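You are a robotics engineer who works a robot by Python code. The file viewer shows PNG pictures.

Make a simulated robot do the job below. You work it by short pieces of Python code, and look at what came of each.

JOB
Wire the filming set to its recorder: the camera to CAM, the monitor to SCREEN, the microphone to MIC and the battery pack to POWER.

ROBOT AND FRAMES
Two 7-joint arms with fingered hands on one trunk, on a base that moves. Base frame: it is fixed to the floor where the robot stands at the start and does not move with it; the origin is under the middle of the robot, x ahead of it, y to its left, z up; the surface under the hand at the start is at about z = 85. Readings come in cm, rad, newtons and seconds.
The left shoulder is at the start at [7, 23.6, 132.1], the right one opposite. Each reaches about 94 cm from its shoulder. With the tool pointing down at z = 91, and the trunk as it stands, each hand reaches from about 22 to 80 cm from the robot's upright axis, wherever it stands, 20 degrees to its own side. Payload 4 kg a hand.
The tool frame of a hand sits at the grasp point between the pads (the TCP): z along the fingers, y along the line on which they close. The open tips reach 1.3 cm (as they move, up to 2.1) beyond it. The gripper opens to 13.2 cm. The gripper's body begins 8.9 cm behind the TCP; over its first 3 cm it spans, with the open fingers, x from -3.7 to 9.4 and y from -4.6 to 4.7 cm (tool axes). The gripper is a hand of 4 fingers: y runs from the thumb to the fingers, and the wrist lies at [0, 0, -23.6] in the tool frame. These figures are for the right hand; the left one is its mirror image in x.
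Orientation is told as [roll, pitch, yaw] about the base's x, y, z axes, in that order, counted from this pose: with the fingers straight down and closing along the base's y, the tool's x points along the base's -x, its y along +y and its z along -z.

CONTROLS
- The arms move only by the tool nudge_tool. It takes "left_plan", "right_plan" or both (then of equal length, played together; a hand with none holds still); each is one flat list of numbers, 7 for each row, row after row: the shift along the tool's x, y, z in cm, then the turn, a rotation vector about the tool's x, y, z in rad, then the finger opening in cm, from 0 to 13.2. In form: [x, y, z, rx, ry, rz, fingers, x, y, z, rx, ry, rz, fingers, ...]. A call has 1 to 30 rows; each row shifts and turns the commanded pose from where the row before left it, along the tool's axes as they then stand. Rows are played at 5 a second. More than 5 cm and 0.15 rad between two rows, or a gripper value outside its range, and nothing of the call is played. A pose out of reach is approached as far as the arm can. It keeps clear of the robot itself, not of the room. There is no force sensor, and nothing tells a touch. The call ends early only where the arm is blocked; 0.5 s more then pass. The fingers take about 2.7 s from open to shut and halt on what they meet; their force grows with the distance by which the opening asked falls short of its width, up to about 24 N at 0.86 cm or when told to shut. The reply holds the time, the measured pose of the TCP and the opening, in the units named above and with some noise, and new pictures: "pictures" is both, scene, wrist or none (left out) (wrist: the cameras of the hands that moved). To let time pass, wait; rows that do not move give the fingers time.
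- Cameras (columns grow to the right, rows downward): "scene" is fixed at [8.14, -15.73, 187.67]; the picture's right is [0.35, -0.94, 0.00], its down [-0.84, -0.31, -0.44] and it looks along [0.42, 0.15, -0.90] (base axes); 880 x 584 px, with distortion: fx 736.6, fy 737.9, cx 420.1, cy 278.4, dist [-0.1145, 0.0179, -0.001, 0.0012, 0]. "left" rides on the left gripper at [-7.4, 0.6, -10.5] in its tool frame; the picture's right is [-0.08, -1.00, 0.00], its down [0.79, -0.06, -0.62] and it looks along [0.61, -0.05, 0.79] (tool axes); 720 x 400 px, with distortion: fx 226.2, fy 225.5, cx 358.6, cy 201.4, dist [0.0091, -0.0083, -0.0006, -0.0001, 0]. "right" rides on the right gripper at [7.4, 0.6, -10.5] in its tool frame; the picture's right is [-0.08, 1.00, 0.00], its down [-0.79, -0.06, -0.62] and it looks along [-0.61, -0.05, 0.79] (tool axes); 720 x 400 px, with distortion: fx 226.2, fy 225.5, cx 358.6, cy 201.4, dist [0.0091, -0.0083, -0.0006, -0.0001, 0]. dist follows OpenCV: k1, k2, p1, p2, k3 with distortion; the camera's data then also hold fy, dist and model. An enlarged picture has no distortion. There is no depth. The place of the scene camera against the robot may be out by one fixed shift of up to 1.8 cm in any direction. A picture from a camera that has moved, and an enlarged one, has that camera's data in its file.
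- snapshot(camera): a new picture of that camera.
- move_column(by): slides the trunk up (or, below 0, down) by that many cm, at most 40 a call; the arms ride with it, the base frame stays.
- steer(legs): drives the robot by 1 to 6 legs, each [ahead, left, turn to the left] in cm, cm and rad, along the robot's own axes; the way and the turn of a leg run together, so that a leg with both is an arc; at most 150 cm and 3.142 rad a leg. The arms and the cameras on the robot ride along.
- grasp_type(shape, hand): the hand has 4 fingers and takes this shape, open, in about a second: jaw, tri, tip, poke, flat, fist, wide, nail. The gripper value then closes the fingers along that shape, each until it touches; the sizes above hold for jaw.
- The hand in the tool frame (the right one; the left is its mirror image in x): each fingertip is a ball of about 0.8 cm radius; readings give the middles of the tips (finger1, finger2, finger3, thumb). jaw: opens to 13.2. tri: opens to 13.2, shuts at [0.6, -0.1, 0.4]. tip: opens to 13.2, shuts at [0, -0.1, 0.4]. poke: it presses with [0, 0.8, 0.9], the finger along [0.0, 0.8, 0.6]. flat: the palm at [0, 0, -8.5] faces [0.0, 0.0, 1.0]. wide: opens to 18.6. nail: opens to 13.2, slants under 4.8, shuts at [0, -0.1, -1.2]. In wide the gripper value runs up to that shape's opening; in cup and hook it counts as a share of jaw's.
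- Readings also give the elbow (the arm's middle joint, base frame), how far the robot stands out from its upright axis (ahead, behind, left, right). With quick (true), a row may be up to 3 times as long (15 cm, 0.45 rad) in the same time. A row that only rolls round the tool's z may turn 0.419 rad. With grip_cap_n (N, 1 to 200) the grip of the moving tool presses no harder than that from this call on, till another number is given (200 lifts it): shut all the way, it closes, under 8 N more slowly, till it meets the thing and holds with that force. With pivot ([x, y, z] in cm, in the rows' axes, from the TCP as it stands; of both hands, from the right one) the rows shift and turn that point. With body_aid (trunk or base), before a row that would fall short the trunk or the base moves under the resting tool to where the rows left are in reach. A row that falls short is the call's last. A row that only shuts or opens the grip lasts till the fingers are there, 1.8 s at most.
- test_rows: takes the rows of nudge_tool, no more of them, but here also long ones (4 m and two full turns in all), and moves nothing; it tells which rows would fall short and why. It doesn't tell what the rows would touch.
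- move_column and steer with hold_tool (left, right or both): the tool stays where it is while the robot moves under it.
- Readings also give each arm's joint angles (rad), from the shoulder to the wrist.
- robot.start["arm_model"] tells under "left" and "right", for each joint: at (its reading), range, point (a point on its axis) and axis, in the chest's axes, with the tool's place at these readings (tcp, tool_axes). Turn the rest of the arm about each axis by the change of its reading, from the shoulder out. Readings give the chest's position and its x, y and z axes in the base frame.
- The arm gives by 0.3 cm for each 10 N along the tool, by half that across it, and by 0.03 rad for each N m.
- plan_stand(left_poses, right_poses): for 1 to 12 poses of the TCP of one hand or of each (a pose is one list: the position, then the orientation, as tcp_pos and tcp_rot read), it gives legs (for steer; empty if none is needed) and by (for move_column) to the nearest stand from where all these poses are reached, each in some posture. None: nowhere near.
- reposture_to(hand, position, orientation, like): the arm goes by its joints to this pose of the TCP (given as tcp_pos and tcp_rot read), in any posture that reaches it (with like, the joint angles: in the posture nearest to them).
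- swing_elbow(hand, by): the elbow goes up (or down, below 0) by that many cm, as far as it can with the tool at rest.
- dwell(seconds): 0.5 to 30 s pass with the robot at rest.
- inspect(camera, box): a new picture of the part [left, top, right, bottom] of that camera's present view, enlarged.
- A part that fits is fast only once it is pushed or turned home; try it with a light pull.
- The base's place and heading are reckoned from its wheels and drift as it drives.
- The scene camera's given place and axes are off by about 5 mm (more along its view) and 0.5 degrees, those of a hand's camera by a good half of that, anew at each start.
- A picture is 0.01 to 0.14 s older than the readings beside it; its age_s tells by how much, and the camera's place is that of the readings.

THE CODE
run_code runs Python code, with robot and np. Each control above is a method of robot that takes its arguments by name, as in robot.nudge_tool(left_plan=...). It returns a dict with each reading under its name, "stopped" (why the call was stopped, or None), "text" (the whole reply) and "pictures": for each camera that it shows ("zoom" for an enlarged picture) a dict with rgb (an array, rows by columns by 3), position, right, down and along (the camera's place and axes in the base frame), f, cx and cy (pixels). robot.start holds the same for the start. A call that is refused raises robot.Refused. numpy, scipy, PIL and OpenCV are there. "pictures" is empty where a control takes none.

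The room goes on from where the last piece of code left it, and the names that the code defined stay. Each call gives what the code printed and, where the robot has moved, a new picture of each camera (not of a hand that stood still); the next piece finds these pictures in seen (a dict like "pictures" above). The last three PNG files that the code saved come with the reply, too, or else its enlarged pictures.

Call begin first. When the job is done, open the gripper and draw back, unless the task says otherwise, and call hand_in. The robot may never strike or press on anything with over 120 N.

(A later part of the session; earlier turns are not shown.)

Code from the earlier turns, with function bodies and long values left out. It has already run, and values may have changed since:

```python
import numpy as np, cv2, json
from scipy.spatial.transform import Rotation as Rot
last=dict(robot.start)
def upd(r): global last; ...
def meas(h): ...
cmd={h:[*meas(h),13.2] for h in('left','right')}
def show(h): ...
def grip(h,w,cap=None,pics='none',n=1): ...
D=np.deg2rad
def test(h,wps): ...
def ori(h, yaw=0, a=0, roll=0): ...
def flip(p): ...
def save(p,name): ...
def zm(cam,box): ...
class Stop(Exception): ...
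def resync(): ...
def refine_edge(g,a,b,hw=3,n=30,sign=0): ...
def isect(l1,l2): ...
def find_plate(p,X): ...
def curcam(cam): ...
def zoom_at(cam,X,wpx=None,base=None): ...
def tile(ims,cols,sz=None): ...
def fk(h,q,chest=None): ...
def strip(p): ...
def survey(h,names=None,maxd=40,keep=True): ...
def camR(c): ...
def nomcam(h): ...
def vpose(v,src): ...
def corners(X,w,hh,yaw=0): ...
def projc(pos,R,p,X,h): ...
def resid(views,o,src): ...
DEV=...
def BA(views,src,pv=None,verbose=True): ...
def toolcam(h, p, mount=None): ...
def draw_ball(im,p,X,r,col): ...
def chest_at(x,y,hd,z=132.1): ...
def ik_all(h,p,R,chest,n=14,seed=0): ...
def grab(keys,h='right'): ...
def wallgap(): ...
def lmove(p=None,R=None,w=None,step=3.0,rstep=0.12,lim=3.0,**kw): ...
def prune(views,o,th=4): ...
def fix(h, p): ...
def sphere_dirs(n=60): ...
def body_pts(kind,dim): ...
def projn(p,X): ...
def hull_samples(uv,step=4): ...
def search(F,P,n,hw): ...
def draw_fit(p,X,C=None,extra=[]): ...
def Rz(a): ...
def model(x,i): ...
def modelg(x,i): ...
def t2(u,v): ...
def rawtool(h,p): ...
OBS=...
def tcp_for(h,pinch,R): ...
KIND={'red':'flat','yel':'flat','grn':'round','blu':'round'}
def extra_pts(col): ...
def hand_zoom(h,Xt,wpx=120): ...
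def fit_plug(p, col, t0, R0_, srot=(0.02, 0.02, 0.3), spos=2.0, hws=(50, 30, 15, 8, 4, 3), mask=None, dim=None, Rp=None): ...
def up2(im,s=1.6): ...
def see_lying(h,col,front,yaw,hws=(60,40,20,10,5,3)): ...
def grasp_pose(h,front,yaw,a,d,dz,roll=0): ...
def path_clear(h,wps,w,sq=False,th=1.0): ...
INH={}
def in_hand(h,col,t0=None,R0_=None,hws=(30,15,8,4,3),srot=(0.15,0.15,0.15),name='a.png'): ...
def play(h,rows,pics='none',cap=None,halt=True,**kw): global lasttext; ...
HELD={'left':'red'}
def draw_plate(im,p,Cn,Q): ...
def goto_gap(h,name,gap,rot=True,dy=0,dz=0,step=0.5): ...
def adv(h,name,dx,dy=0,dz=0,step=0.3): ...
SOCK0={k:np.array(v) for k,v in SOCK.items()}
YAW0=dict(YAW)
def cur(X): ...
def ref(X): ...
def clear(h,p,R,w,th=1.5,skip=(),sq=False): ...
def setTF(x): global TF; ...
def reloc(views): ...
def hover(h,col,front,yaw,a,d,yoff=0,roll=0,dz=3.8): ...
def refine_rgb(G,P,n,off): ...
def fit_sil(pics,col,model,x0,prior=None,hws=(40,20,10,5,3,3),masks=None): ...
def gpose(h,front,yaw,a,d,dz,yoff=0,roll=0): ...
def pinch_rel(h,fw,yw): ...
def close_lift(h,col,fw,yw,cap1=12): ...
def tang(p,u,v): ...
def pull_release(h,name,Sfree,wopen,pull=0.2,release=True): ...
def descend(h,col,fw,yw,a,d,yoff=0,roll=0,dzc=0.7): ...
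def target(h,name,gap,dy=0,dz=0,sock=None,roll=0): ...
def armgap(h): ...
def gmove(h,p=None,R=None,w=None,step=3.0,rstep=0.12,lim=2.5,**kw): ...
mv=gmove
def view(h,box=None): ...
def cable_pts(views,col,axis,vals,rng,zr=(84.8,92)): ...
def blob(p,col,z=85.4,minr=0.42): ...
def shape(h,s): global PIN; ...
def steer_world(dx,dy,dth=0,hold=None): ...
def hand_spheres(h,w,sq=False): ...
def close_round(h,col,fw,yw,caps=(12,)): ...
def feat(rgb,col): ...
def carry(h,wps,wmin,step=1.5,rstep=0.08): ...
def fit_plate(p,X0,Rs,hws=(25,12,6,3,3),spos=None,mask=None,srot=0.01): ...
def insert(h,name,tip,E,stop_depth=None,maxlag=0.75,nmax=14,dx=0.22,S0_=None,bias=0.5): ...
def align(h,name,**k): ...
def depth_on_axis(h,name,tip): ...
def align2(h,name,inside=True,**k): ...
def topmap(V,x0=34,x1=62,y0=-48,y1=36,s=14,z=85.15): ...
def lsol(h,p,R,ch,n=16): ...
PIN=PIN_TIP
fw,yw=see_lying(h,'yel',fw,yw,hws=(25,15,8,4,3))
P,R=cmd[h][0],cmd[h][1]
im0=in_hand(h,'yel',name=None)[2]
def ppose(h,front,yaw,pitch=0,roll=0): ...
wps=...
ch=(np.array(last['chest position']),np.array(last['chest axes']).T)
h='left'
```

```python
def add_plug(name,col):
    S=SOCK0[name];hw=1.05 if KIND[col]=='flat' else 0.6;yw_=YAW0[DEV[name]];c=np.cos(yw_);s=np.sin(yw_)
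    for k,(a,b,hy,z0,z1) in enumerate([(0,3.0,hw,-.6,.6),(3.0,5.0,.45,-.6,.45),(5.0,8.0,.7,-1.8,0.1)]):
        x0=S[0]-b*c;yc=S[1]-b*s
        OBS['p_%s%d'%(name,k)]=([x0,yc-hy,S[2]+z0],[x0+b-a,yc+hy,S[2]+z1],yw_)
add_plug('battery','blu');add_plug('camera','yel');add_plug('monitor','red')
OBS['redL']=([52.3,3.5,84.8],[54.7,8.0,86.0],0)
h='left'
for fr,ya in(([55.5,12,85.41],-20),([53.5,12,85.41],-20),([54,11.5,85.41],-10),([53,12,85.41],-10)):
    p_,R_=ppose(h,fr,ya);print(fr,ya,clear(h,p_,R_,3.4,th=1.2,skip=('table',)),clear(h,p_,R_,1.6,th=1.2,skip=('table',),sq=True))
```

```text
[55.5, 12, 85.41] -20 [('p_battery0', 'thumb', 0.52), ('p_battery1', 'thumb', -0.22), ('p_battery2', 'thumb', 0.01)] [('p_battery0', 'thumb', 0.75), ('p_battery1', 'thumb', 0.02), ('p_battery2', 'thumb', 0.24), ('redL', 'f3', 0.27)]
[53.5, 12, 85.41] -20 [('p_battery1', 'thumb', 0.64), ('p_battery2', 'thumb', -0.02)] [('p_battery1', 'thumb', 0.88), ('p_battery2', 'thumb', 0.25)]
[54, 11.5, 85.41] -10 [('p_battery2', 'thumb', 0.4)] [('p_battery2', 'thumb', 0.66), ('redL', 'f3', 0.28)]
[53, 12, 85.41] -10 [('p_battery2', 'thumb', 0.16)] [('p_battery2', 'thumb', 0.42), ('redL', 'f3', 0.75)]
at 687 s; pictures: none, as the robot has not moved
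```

```python
h='left'
wps=[ppose(h,[50,10.5,97],-25),ppose(h,[52.5,11,91],-12),ppose(h,[54,11,87.2],-12)]
path_clear(h,wps,1.6,sq=True,th=1.5)
carry(h,wps,1.3)
in_hand(h,'yel',name=None)
grip(h,0.9,cap=3,n=3);print(last[h+'_width'],last[h+'_fingertips']);in_hand(h,'yel',name=None)
p_,R_=ppose(h,[54,11,85.42],-12);mv(h,p_,cmd[h][1],step=0.4);show(h)
grip(h,3.0,n=3);upd(robot.dwell(seconds=0.5))
fw,yw=see_lying(h,'yel',[54,11,85.41],-12)
YELST=(ref(fw),yw)
mv(h,cmd[h][0]+[-0.5,-0.3,2.0],step=0.7);gmove(h,[48,6,97],ori(h,-20,22));show(h)
```

```text
path clearance {}
[48.1 11.3 98.2] w 1.57 gap 4.5 [18.75, 34.3, 134.43]
[50.4 11.4 92.2] w 1.57 gap 6.0 [22.28, 32.69, 133.2]
[51.9 11.4 88.4] w 1.57 gap 7.2 [24.3, 31.77, 131.76]
in hand [ 1.607 -0.234  1.734] pinch in plug frame [-1.949 -0.011  0.731] world rpy [  0.415   1.197 -11.531] [(168, 0.25)]
1.55 [[-2.3, 8.74, -0.19], [0.06, 1.62, 0.59], [2.29, 8.9, -0.2], [0.0, -1.99, 0.4]]
in hand [ 1.6   -0.252  1.802] pinch in plug frame [-1.972 -0.055  0.779] world rpy [ -0.556   1.755 -11.975] [(180, 0.3)]
left pos [51.73 11.48 86.63] rot [0.03, 0.3, 2.885] w 1.56 cmd [51.907 11.321 86.596] j [1.567, 1.091, -2.11, 1.845, -0.754, -0.243, 0.405] elb [25.14, 31.32, 131.32] t 700.5
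plug front (cmd frame) [54.665 12.063 85.376] yaw 19.38 pitch -0.06 [(131, 0.17)]
left pos [48.03  6.31 97.  ] rot [0.003, 0.385, 2.796] w 3.02 cmd [48.  6. 97.] j [1.778, 1.194, -2.047, 2.208, -0.967, -0.323, 0.565] elb [21.7, 33.38, 134.63] t 708.0
at 708 s; pictures: scene, left, a.png
```

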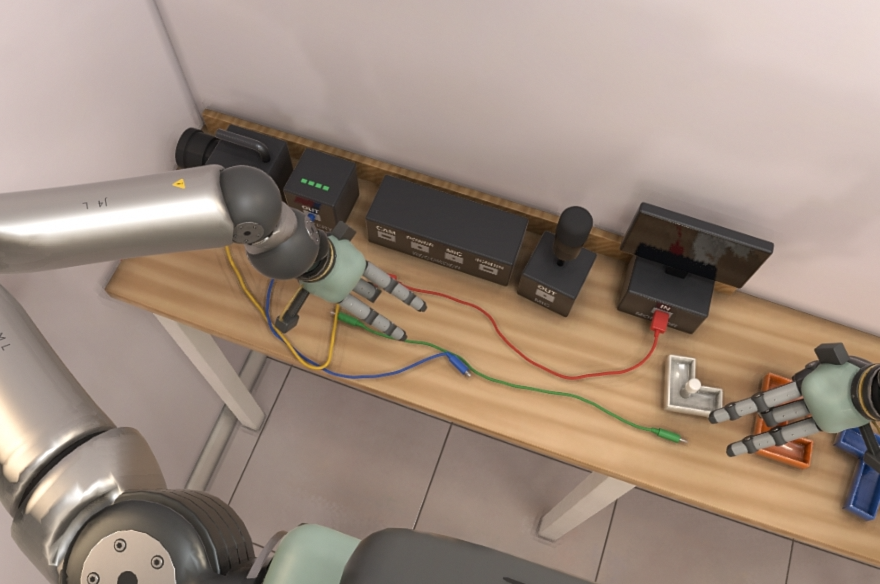

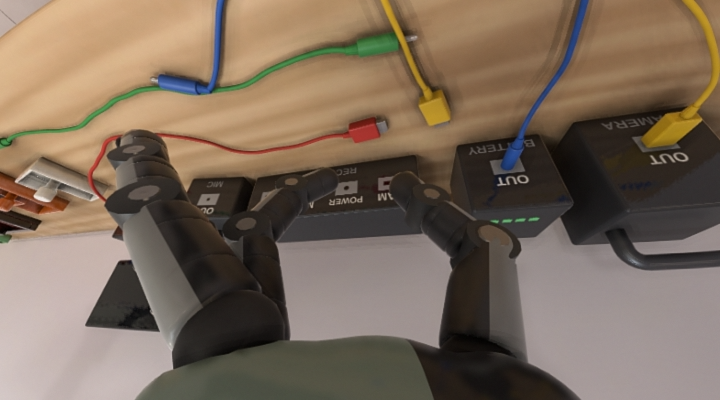

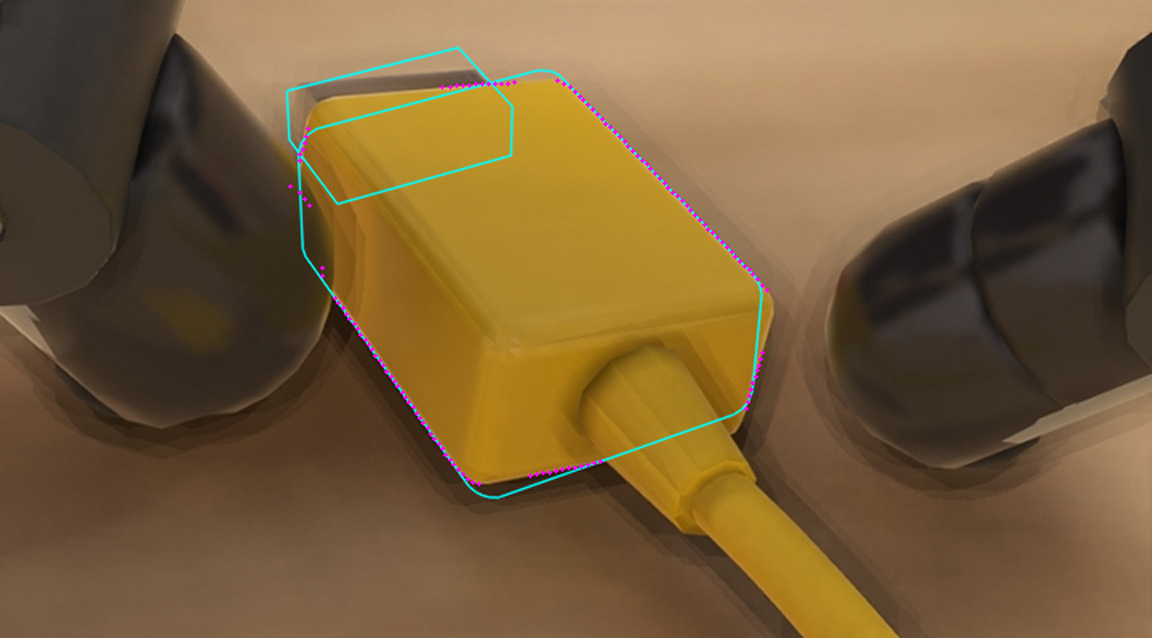

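```python
h='left'
gmove(h,[44,6,98],ori(h,-20,10))
V=view(h,[0,0,720,400]);save(topmap(V,x0=32,x1=62,y0=-20,y1=32,s=20),'a.png')
z1=zoom_at(h,cur([52,11.5,85.3]),130);z2=zoom_at(h,cur([45.7,9,85.3]),130)
save(tile([z1['rgb'][:396],z2['rgb'][:396]],2),'b.png')
```

```text
at 710 s; pictures: scene, left, a.png, b.png
```

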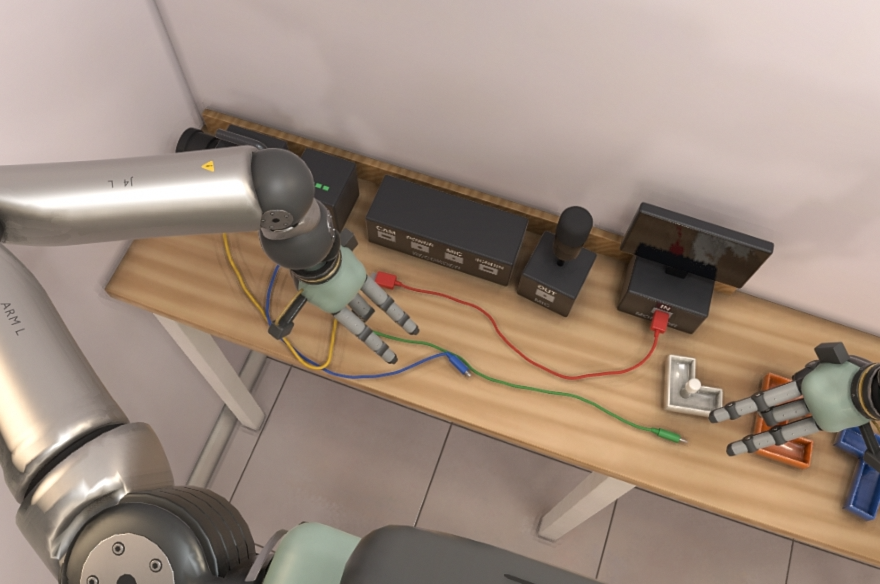

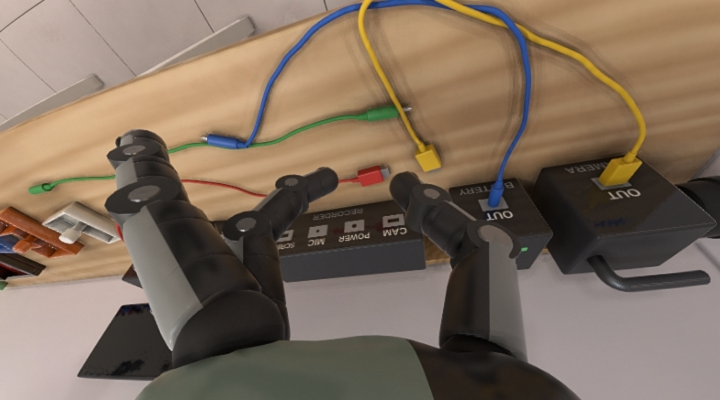

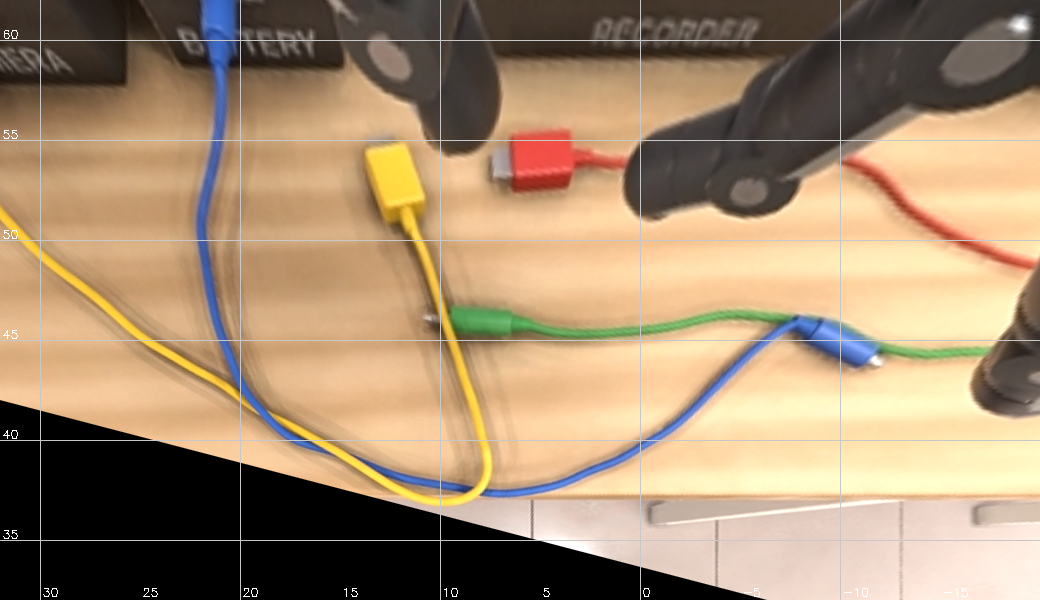

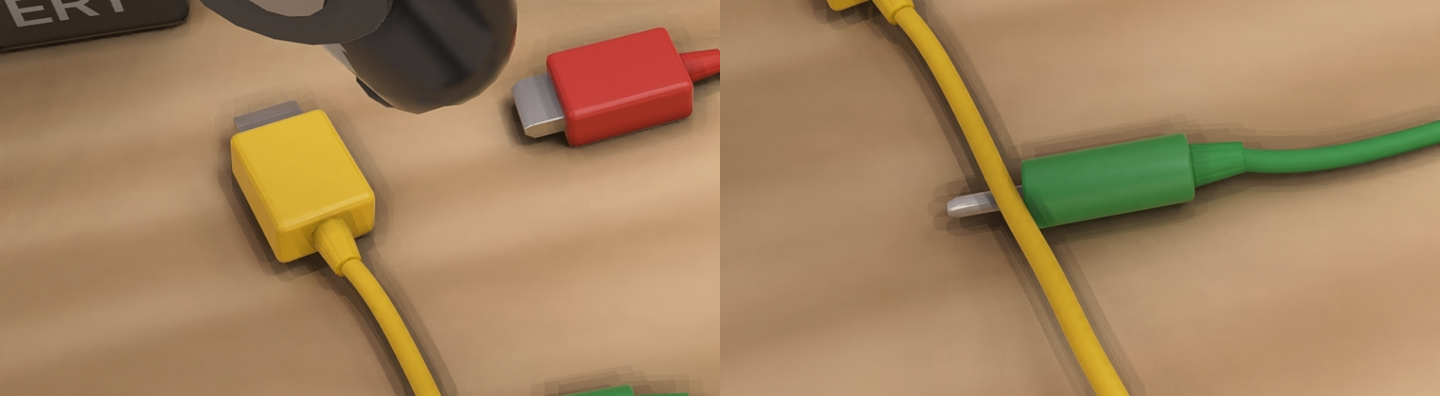

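```python
del OBS['redL']
wr=[(np.array([36,-72,102.]),ori('right',30,22))];test('right',wr)
gmove('right',*wr[0]);show('right')
h='left'
wps=[(np.array([46,-15,98.]),ori(h,-30,20)),(np.array([46.5,-40,95.5]),ori(h,-30,15))]
path_clear(h,wps,3.0,th=2);test(h,wps)
for p_,R_ in wps: gmove(h,p_,R_)
show(h)
V=view(h,[0,0,720,400]);save(topmap(V,x0=34,x1=60,y0=-54,y1=-16,s=24),'a.png')
```

```text
every row is in reach
right fingertips at the last pose, as now bent (base frame): [[28.8, -64.4, 102.2], [34.5, -70.0, 103.1], [32.4, -62.2, 104.1], [37.0, -74.5, 103.3]]
right pos [ 36.21 -72.02 101.95] rot [0.006, -0.388, 0.524] w 3.4 cmd [ 36. -72. 102.] j [1.81, 1.923, -1.784, 2.086, -1.258, 0.075, -0.354] elb [-2.66, -78.8, 130.15] t 712.6
path clearance {}
every row is in reach
left fingertips at the last pose, as now bent (base frame): [[39.2, -47.4, 96.2], [45.4, -41.9, 95.2], [43.2, -49.5, 97.2], [47.8, -37.7, 95.3]]
left pos [ 46.41 -39.82  95.53] rot [0.001, 0.258, 2.619] w 3.02 cmd [ 46.5 -40.   95.5] j [1.634, -0.206, -1.843, 1.471, -1.185, -0.152, 1.159] elb [39.8, -8.39, 133.58] t 721.6
at 722 s; pictures: scene, right, left, a.png
```

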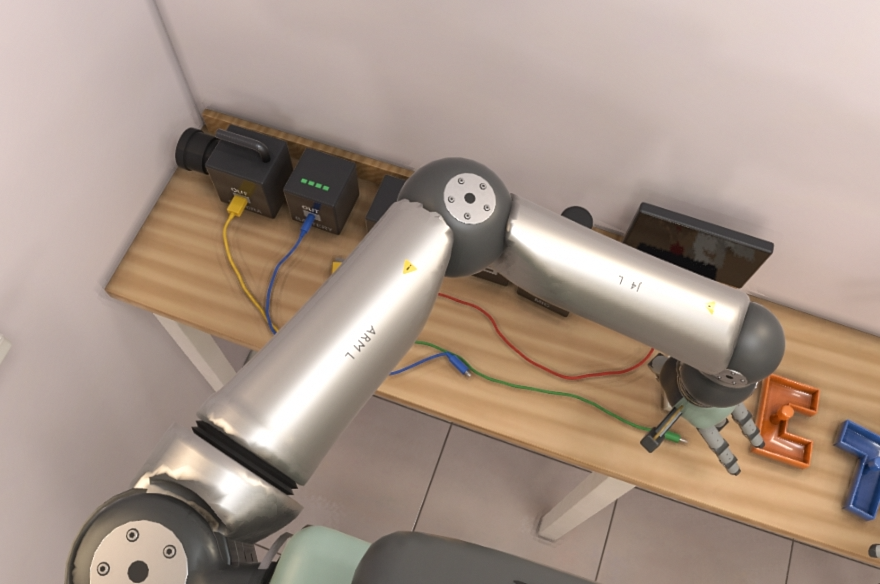

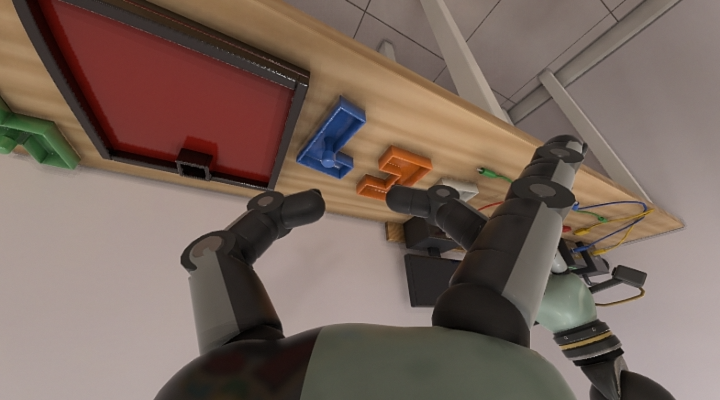

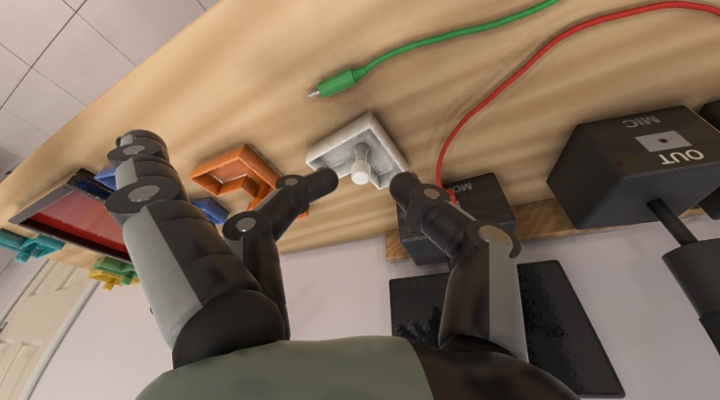

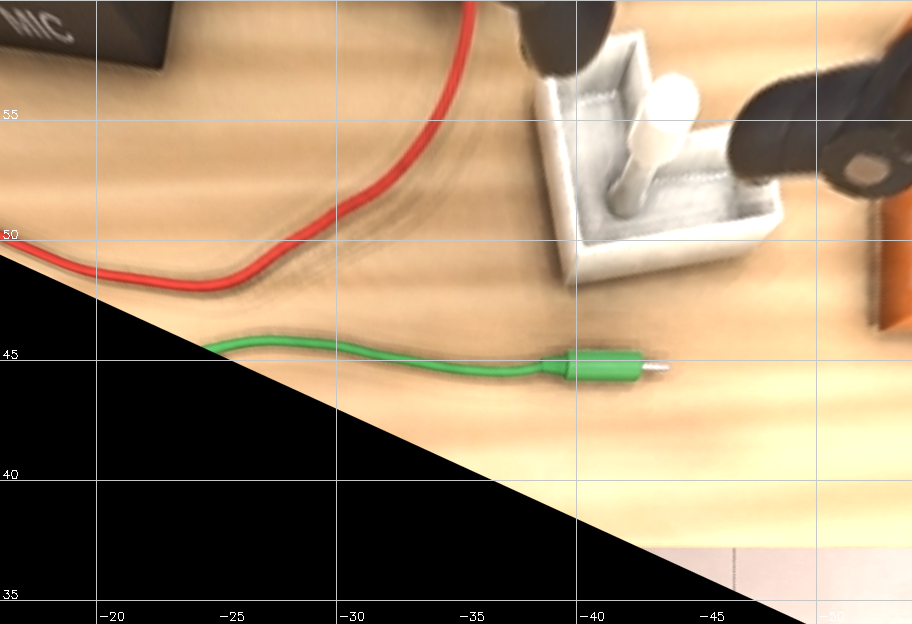

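```python
h='left'
OBS['white']=([48.5,-48.2,84.82],[57,-39.3,87.4],D(7));OBS['orange']=([46.2,-60.5,84.82],[58,-52.3,87.4],0)
grip(h,0.5,n=2)
R=ori(h,-15,20);pin0=cur([46.55,-41.3,85.41+0.62])
P=tcp_for(h,pin0,R);print(clear(h,P,R,0.5,th=1.5))
mv(h,P+[0,0,4],R,step=2)
fw,yw=see_lying(h,'grn',cur([44.7,-42.65,85.41]),-90.5)
pin0=fw+[1.8,1.45,0.66];P=tcp_for(h,pin0,R);print(pin0,clear(h,P,R,0.5,th=1.5))
mv(h,P+[0,0,1.8],R,step=1);fw,yw=see_lying(h,'grn',fw,yw,hws=(25,15,8,4,3));print(cmd[h][0]+R@PIN-fw)
save(view(h,[200,60,520,238])['rgb'],'b.png')
```

```text
[('table', 'thumb', 0.38), ('table', 'f1', 0.8), ('table', 'f2', 0.36), ('white', 'thumb', 0.37), ('white', 'f2', 1.2), ('orange', 'f3', 0.36)]
plug front (cmd frame) [ 44.505 -43.089  85.221] yaw -91.51 pitch 0.01 [(181, 0.08)]
[ 46.305 -41.639  85.881] [('table', 'thumb', 0.23), ('table', 'f1', 0.65), ('table', 'f2', 0.22), ('white', 'thumb', 0.29), ('white', 'f2', 1.11), ('orange', 'f3', 0.41)]
plug front (cmd frame) [ 44.551 -42.969  85.404] yaw -91.52 pitch 0.03 [(197, 0.11)]
[1.754 1.33  2.277]
at 728 s; pictures: scene, left, a.png, b.png
```

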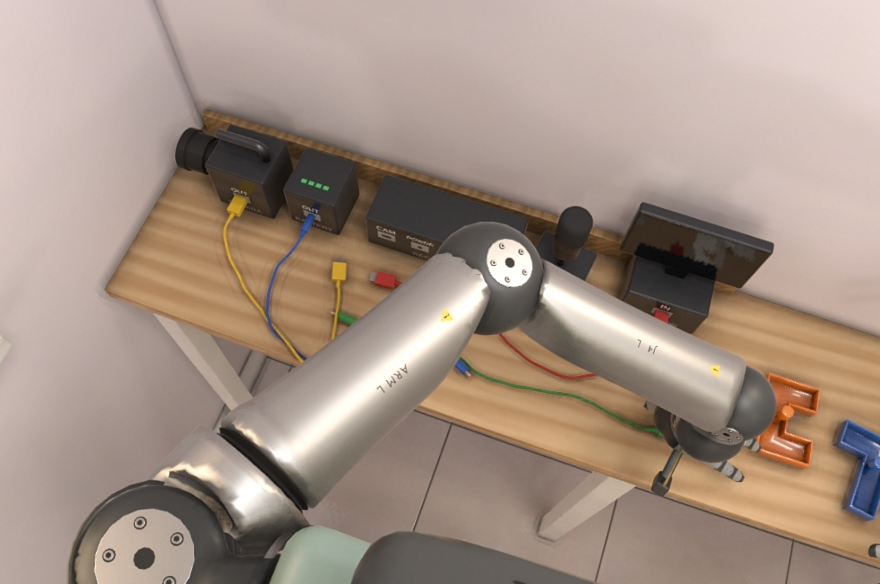

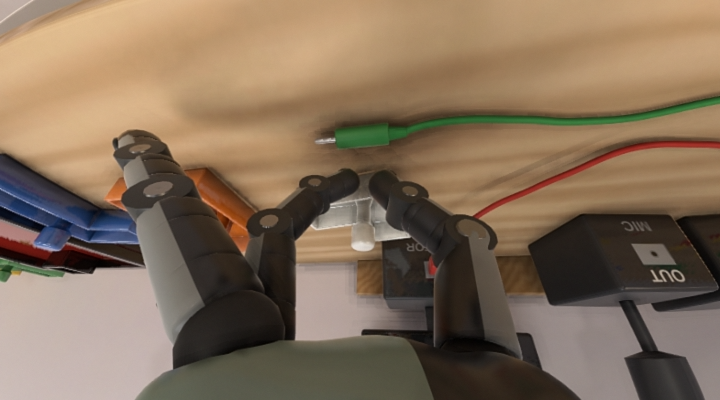

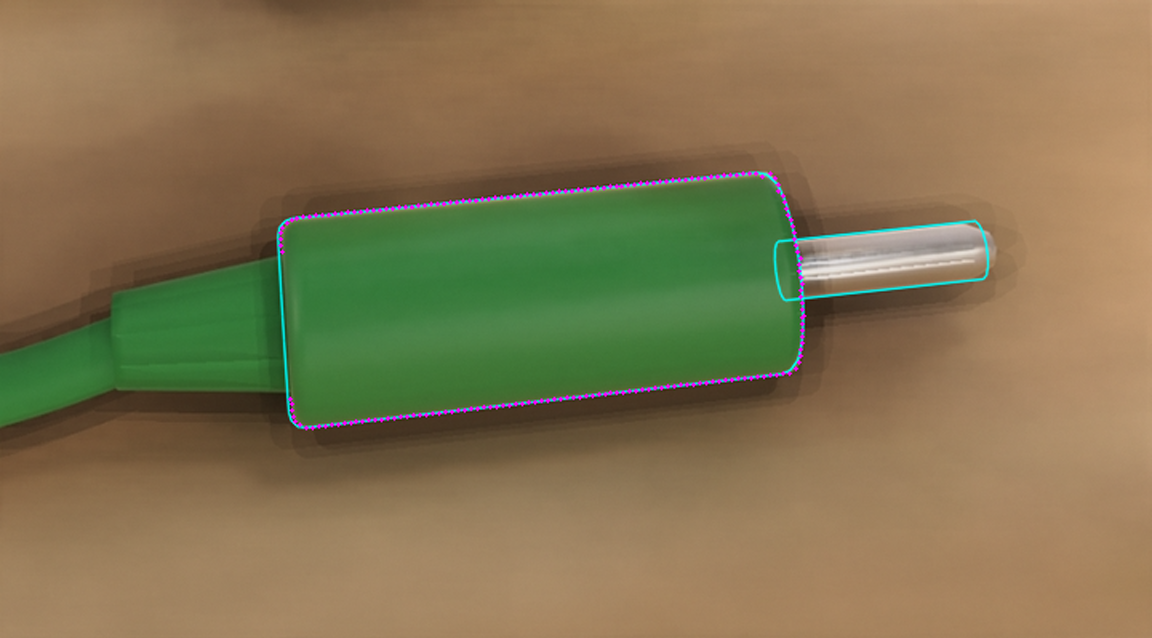

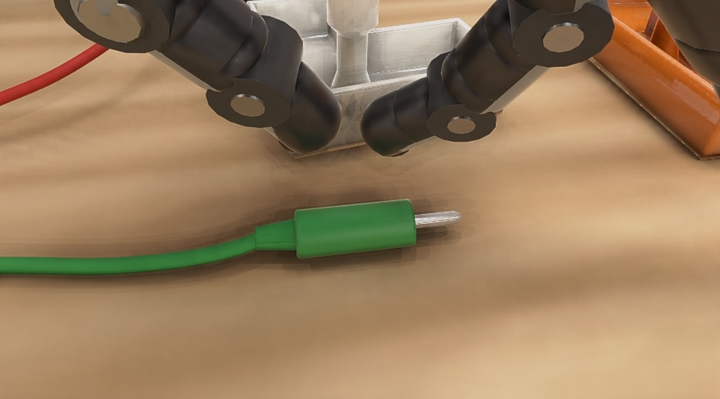

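```python
h='left';R=cmd[h][1]
P=tcp_for(h,fw+[1.7,1.45,0.62],R);mv(h,P,R,step=0.5);show(h)
R2=ori(h,0,20)
P1=tcp_for(h,fw+[0.0,1.45,0.62],R);P2=tcp_for(h,fw+[-1.9,1.5,0.62],R2)
path_clear(h,[(P1,R),(P2,R2)],0.5,th=1)
mv(h,P1,R,step=0.3);mv(h,P2,R2,step=0.3)
mv(h,P2+[0.6,0,0],R2,step=0.3);mv(h,P2+[0.6,0,3],R2,step=1)
fw,yw=see_lying(h,'grn',fw+[-3.3,0,0],-88)
```

```text
left pos [ 46.16 -41.57  86.48] rot [-0.001, 0.35, 2.88] w 0.4 cmd [ 46.091 -41.56   86.419] j [1.421, -0.321, -1.948, 1.304, -1.145, -0.4, 1.368] elb [37.71, -11.99, 126.48] t 728.8
path clearance {('table', 'thumb'): 0.38, ('table', 'f1'): 0.8, ('table', 'f2'): 0.36, ('white', 'thumb'): 0.48, ('orange', 'f3'): 0.64}
plug front (cmd frame) [ 41.212 -42.859  85.227] yaw -96.08 pitch -0.04 [(189, 0.13)]
at 735 s; pictures: scene, left, a.png
```

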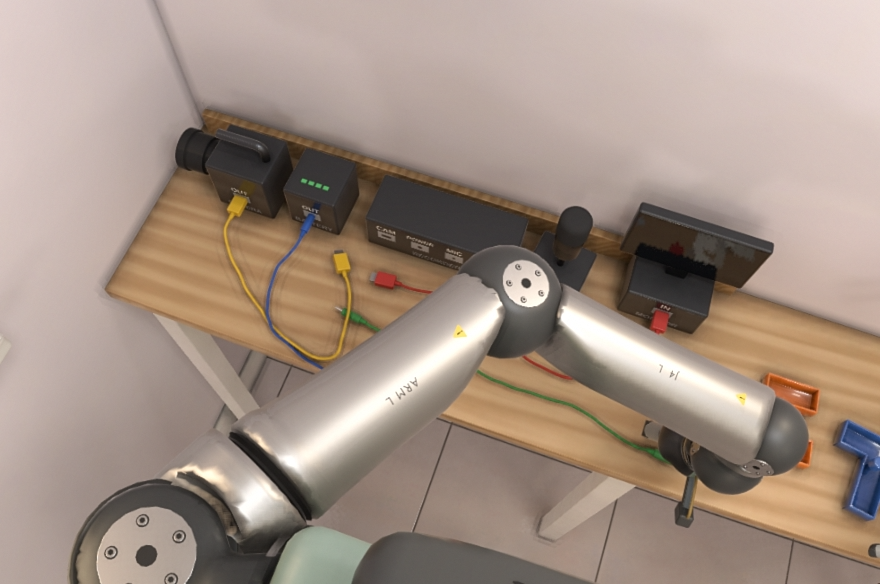

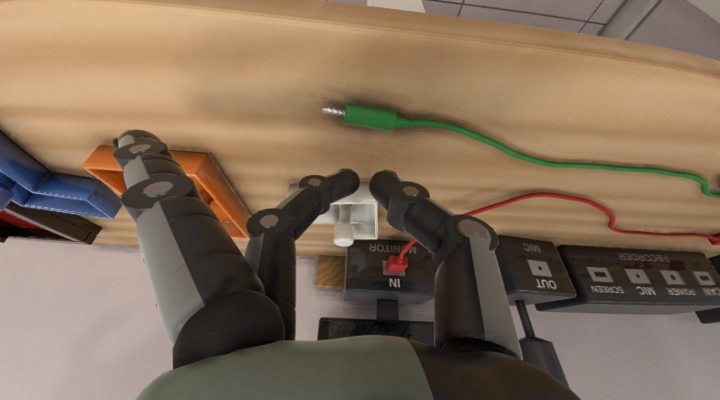

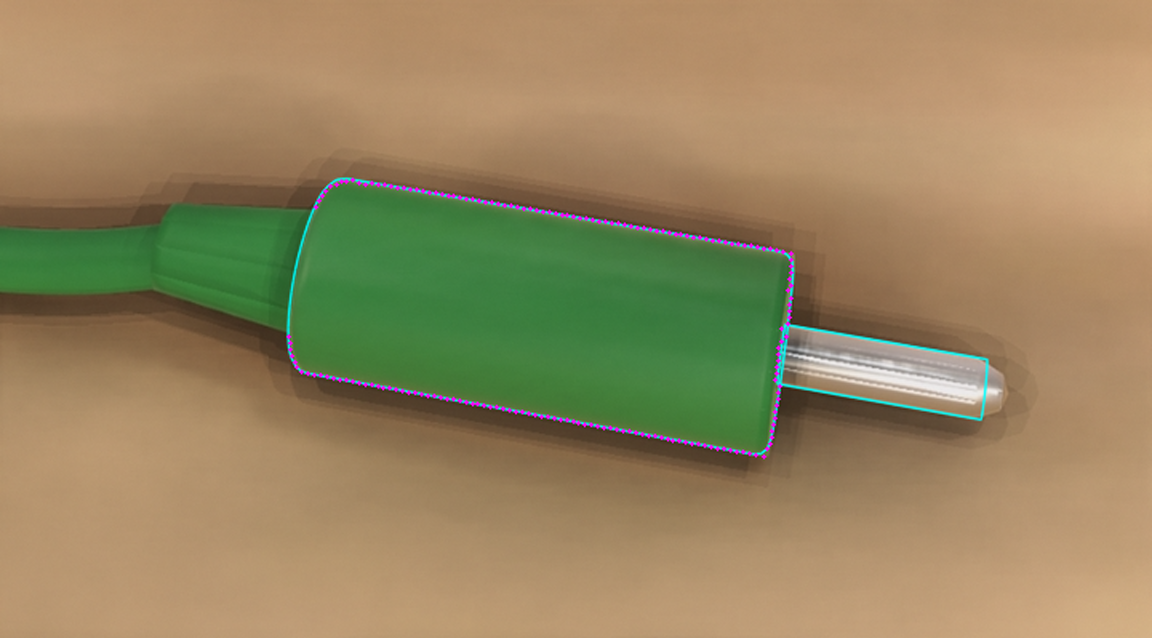

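```python
h='left'
z=zm('scene',[290,230,410,310]);save(z['rgb'],'b.png')
gmove(h,[41.5,-39,98],ori(h,-60,22));shape(h,'nail');grip(h,2.3,n=3);show(h)
fw,yw=hover(h,'grn',fw+[0,0,0.15],yw,22,1.9,dz=3.5);show(h)
```

```text
left pos [ 41.49 -38.76  98.14] rot [0.004, 0.38, 2.101] w 2.32 cmd [ 41.5 -39.   98. ] j [1.662, -0.009, -1.808, 1.826, -1.04, -0.239, 0.757] elb [40.97, -1.69, 134.61] t 742.2
at grasp [('white', 'thumb', 0.48)]
path clearance {}
plug front (cmd frame) [ 41.145 -43.256  85.147] yaw -96.47 pitch 0.16 [(150, 0.35)]
left pos [ 41.22 -41.21  87.94] rot [0.005, 0.384, 1.472] w 2.32 cmd [ 41.287 -41.401  87.783] j [1.511, -0.075, -2.005, 1.524, -0.754, -0.01, -0.077] elb [40.54, -3.97, 128.9] t 746.2
at 746 s; pictures: scene, left, b.png, a.png
```

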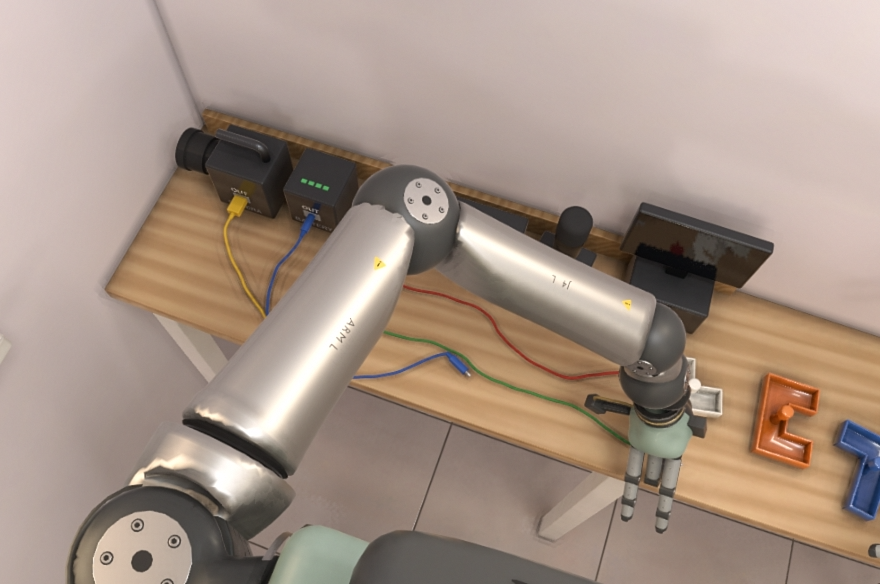

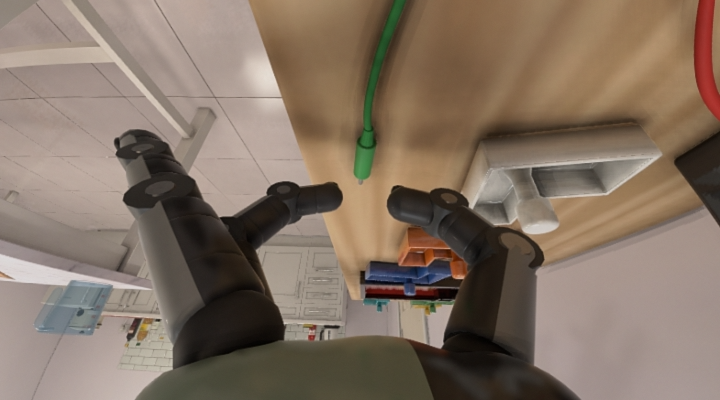

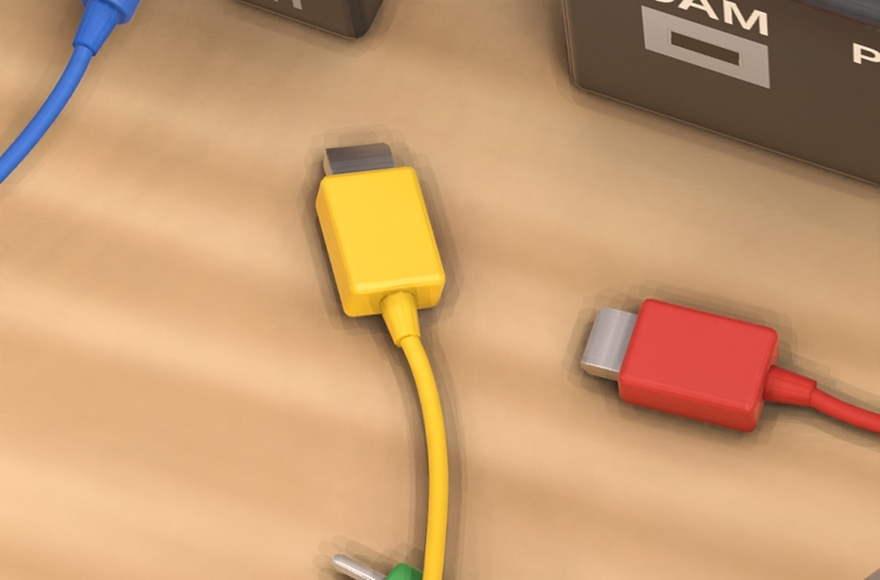

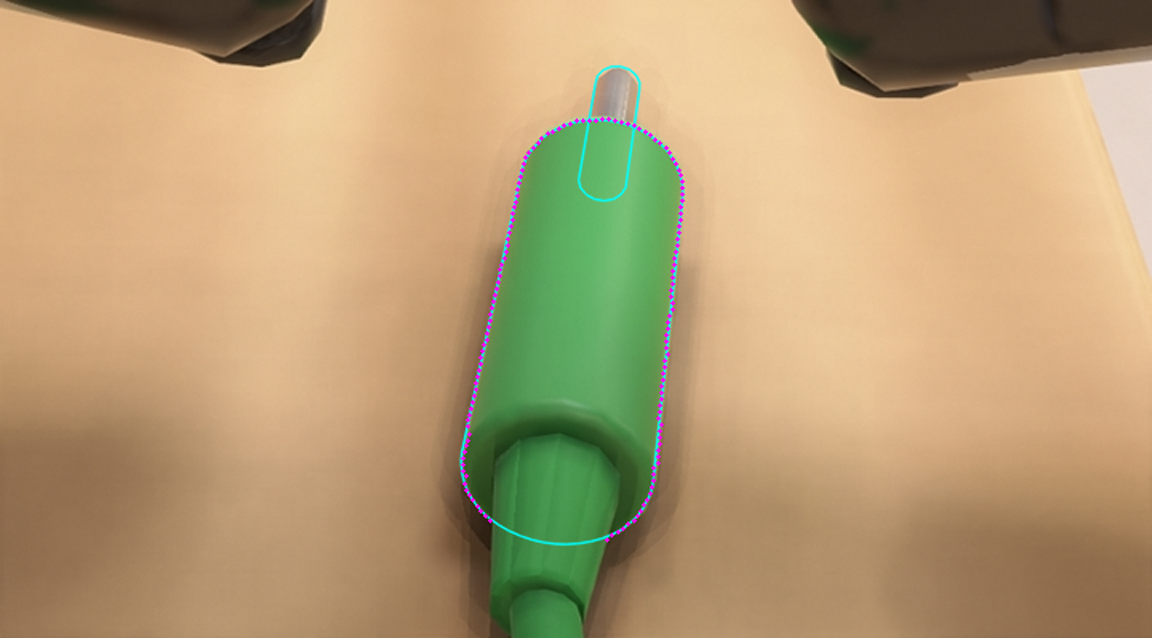

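```python
h='left'
fw,yw=descend(h,'grn',fw,yw,22,1.9,dzc=0.5);show(h)
save(view(h,[200,60,520,238])['rgb'],'b.png')
```

```text
[('white', 'thumb', 0.44)]
plug front (cmd frame) [ 41.14  -43.299  85.192] yaw -96.3 pitch 0.28 [(155, 0.44)]
pinch rel plug front [-1.944  0.005  1.305] meas-cmd [-0.009  0.118  0.167]
plug front (cmd frame) [ 41.133 -43.252  84.886] yaw -96.12 pitch 0.47 [(156, 0.42)]
pinch rel plug front [-1.854  0.018  0.607] meas-cmd [-0.05   0.201  0.392]
left pos [ 41.17 -41.64  84.79] rot [0.003, 0.384, 1.46] w 2.41 cmd [ 41.22  -41.841  84.398] j [1.45, -0.106, -2.042, 1.445, -0.719, -0.017, -0.127] elb [40.24, -4.8, 126.91] t 749.9
at 750 s; pictures: scene, left, a.png, b.png
```

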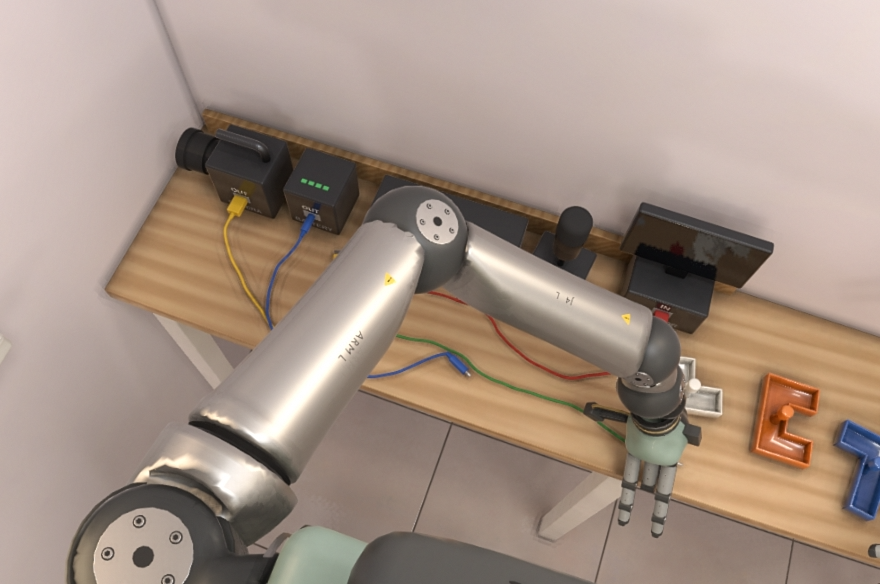

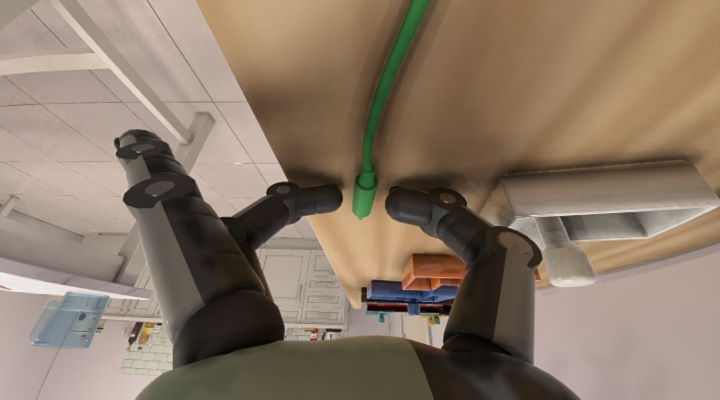

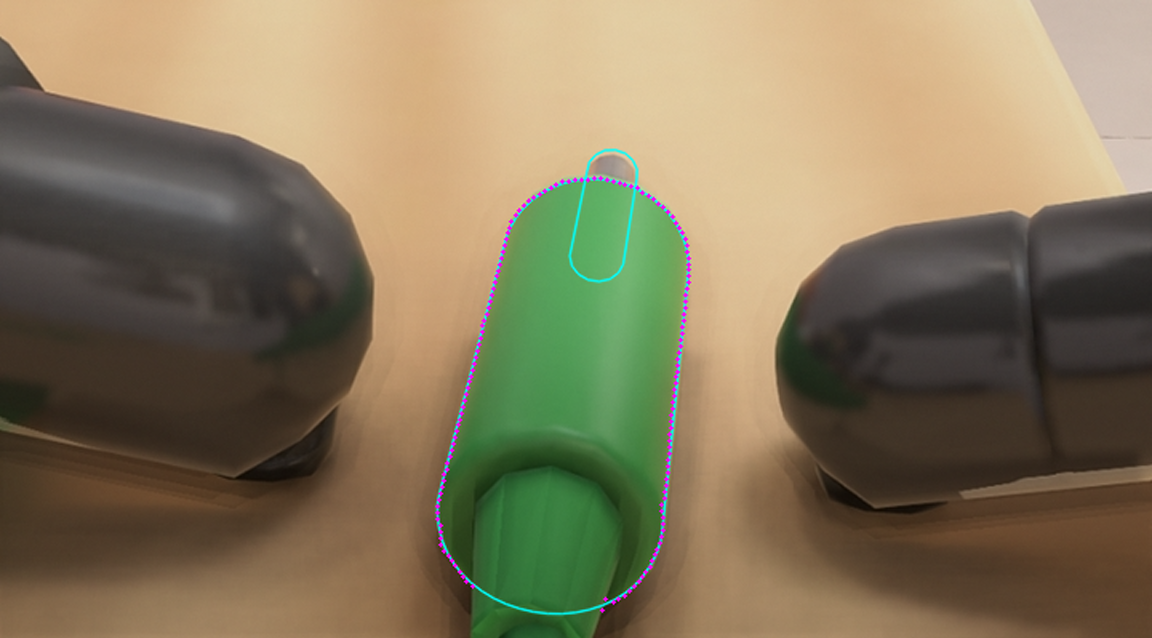

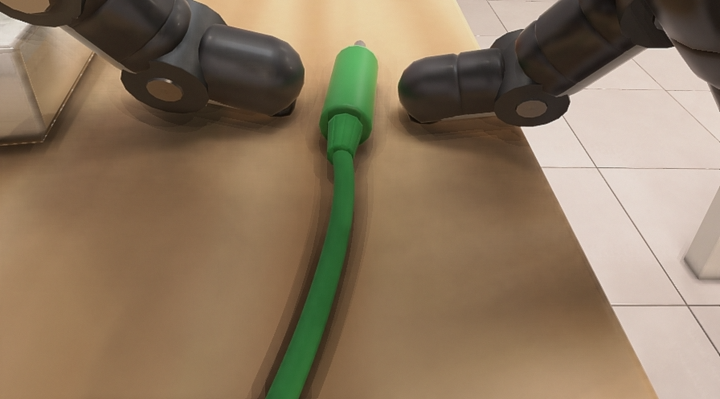

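```python
h='left'
mv(h,cmd[h][0]+[0,0,0.14],step=0.3);fw=fw+[0,0,0.12]
close_round(h,'grn',fw,yw,caps=(10,))
```

```text
0.77 [[-2.28, 9.11, -0.14], [-0.01, 0.96, -1.11], [2.31, 9.05, -0.3], [0.04, -1.45, -1.44]]
in hand [ 1.363 -0.344 -0.068] pinch in plug frame [-1.683 -0.25   0.521] world rpy [  0.     -0.012 -95.82 ] [(120, 0.34)]
0.62 [[-2.3, 9.1, -0.32], [-0.06, 1.04, -1.0], [2.34, 9.14, -0.4], [-0.02, -1.48, -1.17]]
in hand [ 1.392 -0.325  0.083] pinch in plug frame [-1.755 -0.235  0.676] world rpy [  0.001  -0.861 -95.974] [(126, 0.45)]
10 0.55 [[-2.26, 8.49, 0.14], [-0.04, 0.98, -1.09], [2.31, 8.48, 0.03], [-0.02, -1.48, -1.17]]
in hand [ 1.391 -0.346  0.078] pinch in plug frame [-1.75  -0.261  0.676] world rpy [  0.004  -1.011 -96.145] [(118, 0.37)]
at 758 s; pictures: scene, left, b.png
```

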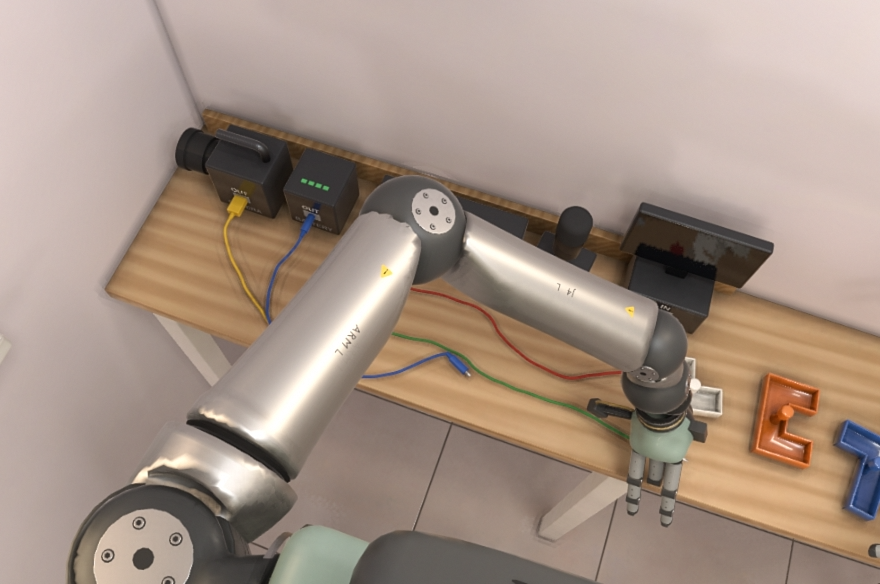

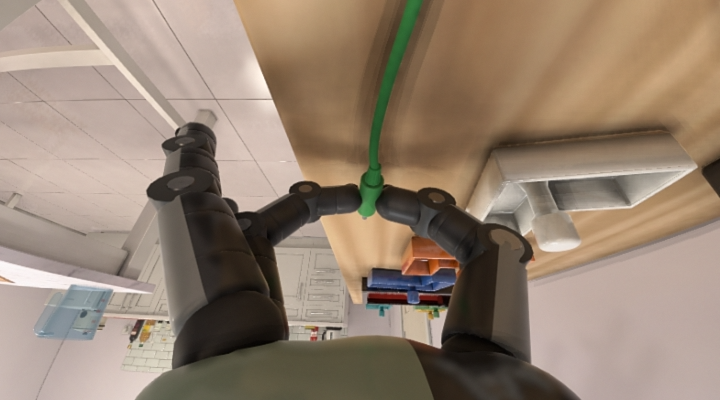

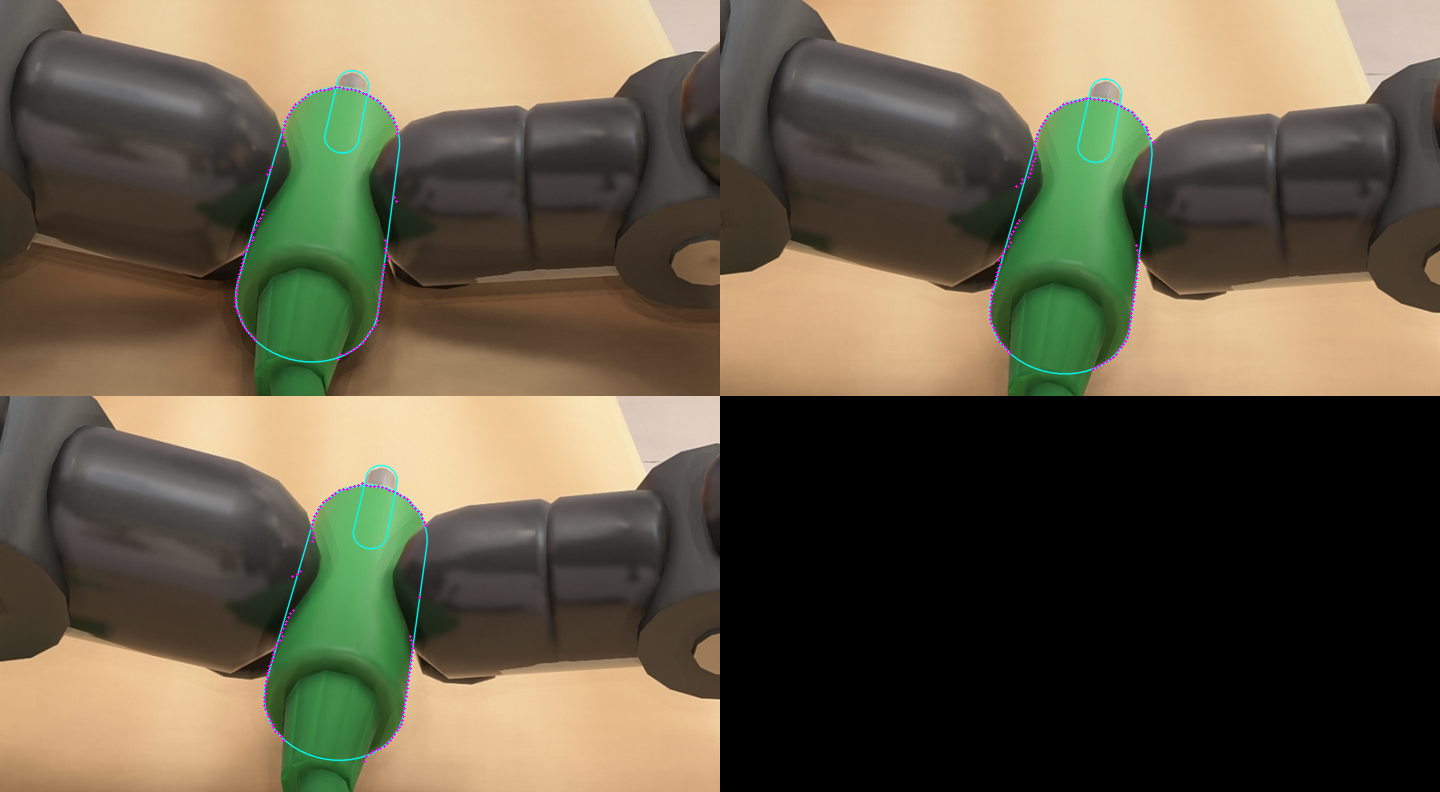

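```python
h='left'
for roll in(0,-10,-20,-30,-45):
    p_,R_=target(h,'mic',-1.3,roll=roll);print(roll,clear(h,p_,R_,0.6,th=1.5,sq=True),clear(h,p_,R_,2.0,th=1.5))
wps=[ppose(h,[42,-40,92],-90),ppose(h,[44,-28,96],-50),ppose(h,[49,-18.5,93],-12),target(h,'mic',3.0,dz=0.3)]
path_clear(h,wps,0.6,sq=True,th=2);r=test(h,wps)
```

```text
0 [('micbox', 'thumb', 0.82), ('micbox', 'f2', 0.88), ('micbox', 'f3', 1.34)] [('micbox', 'thumb', 0.82), ('micbox', 'f2', 0.89)]
-10 [('micbox', 'thumb', 0.82), ('micbox', 'f2', 0.88), ('micbox', 'f3', 1.17)] [('micbox', 'thumb', 0.82), ('micbox', 'f2', 0.89)]
-20 [('micbox', 'thumb', 0.82), ('micbox', 'f2', 0.88), ('micbox', 'f3', 1.2)] [('micbox', 'thumb', 0.82), ('micbox', 'f2', 0.89)]
-30 [('micbox', 'thumb', 0.82), ('micbox', 'f2', 0.88), ('micbox', 'f3', 1.39)] [('micbox', 'thumb', 0.82), ('micbox', 'f2', 0.89)]
-45 [('micbox', 'thumb', 0.82), ('micbox', 'f2', 0.88)] [('micbox', 'thumb', 0.82), ('micbox', 'f2', 0.89)]
path clearance {('table', 'f1'): 1.81}
every row is in reach
left fingertips at the last pose, as now bent (base frame): [[48.9, -26.4, 87.8], [51.8, -19.2, 89.8], [53.1, -27.1, 89.6], [52.2, -16.8, 89.8]]
at 758 s; pictures: scene
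```

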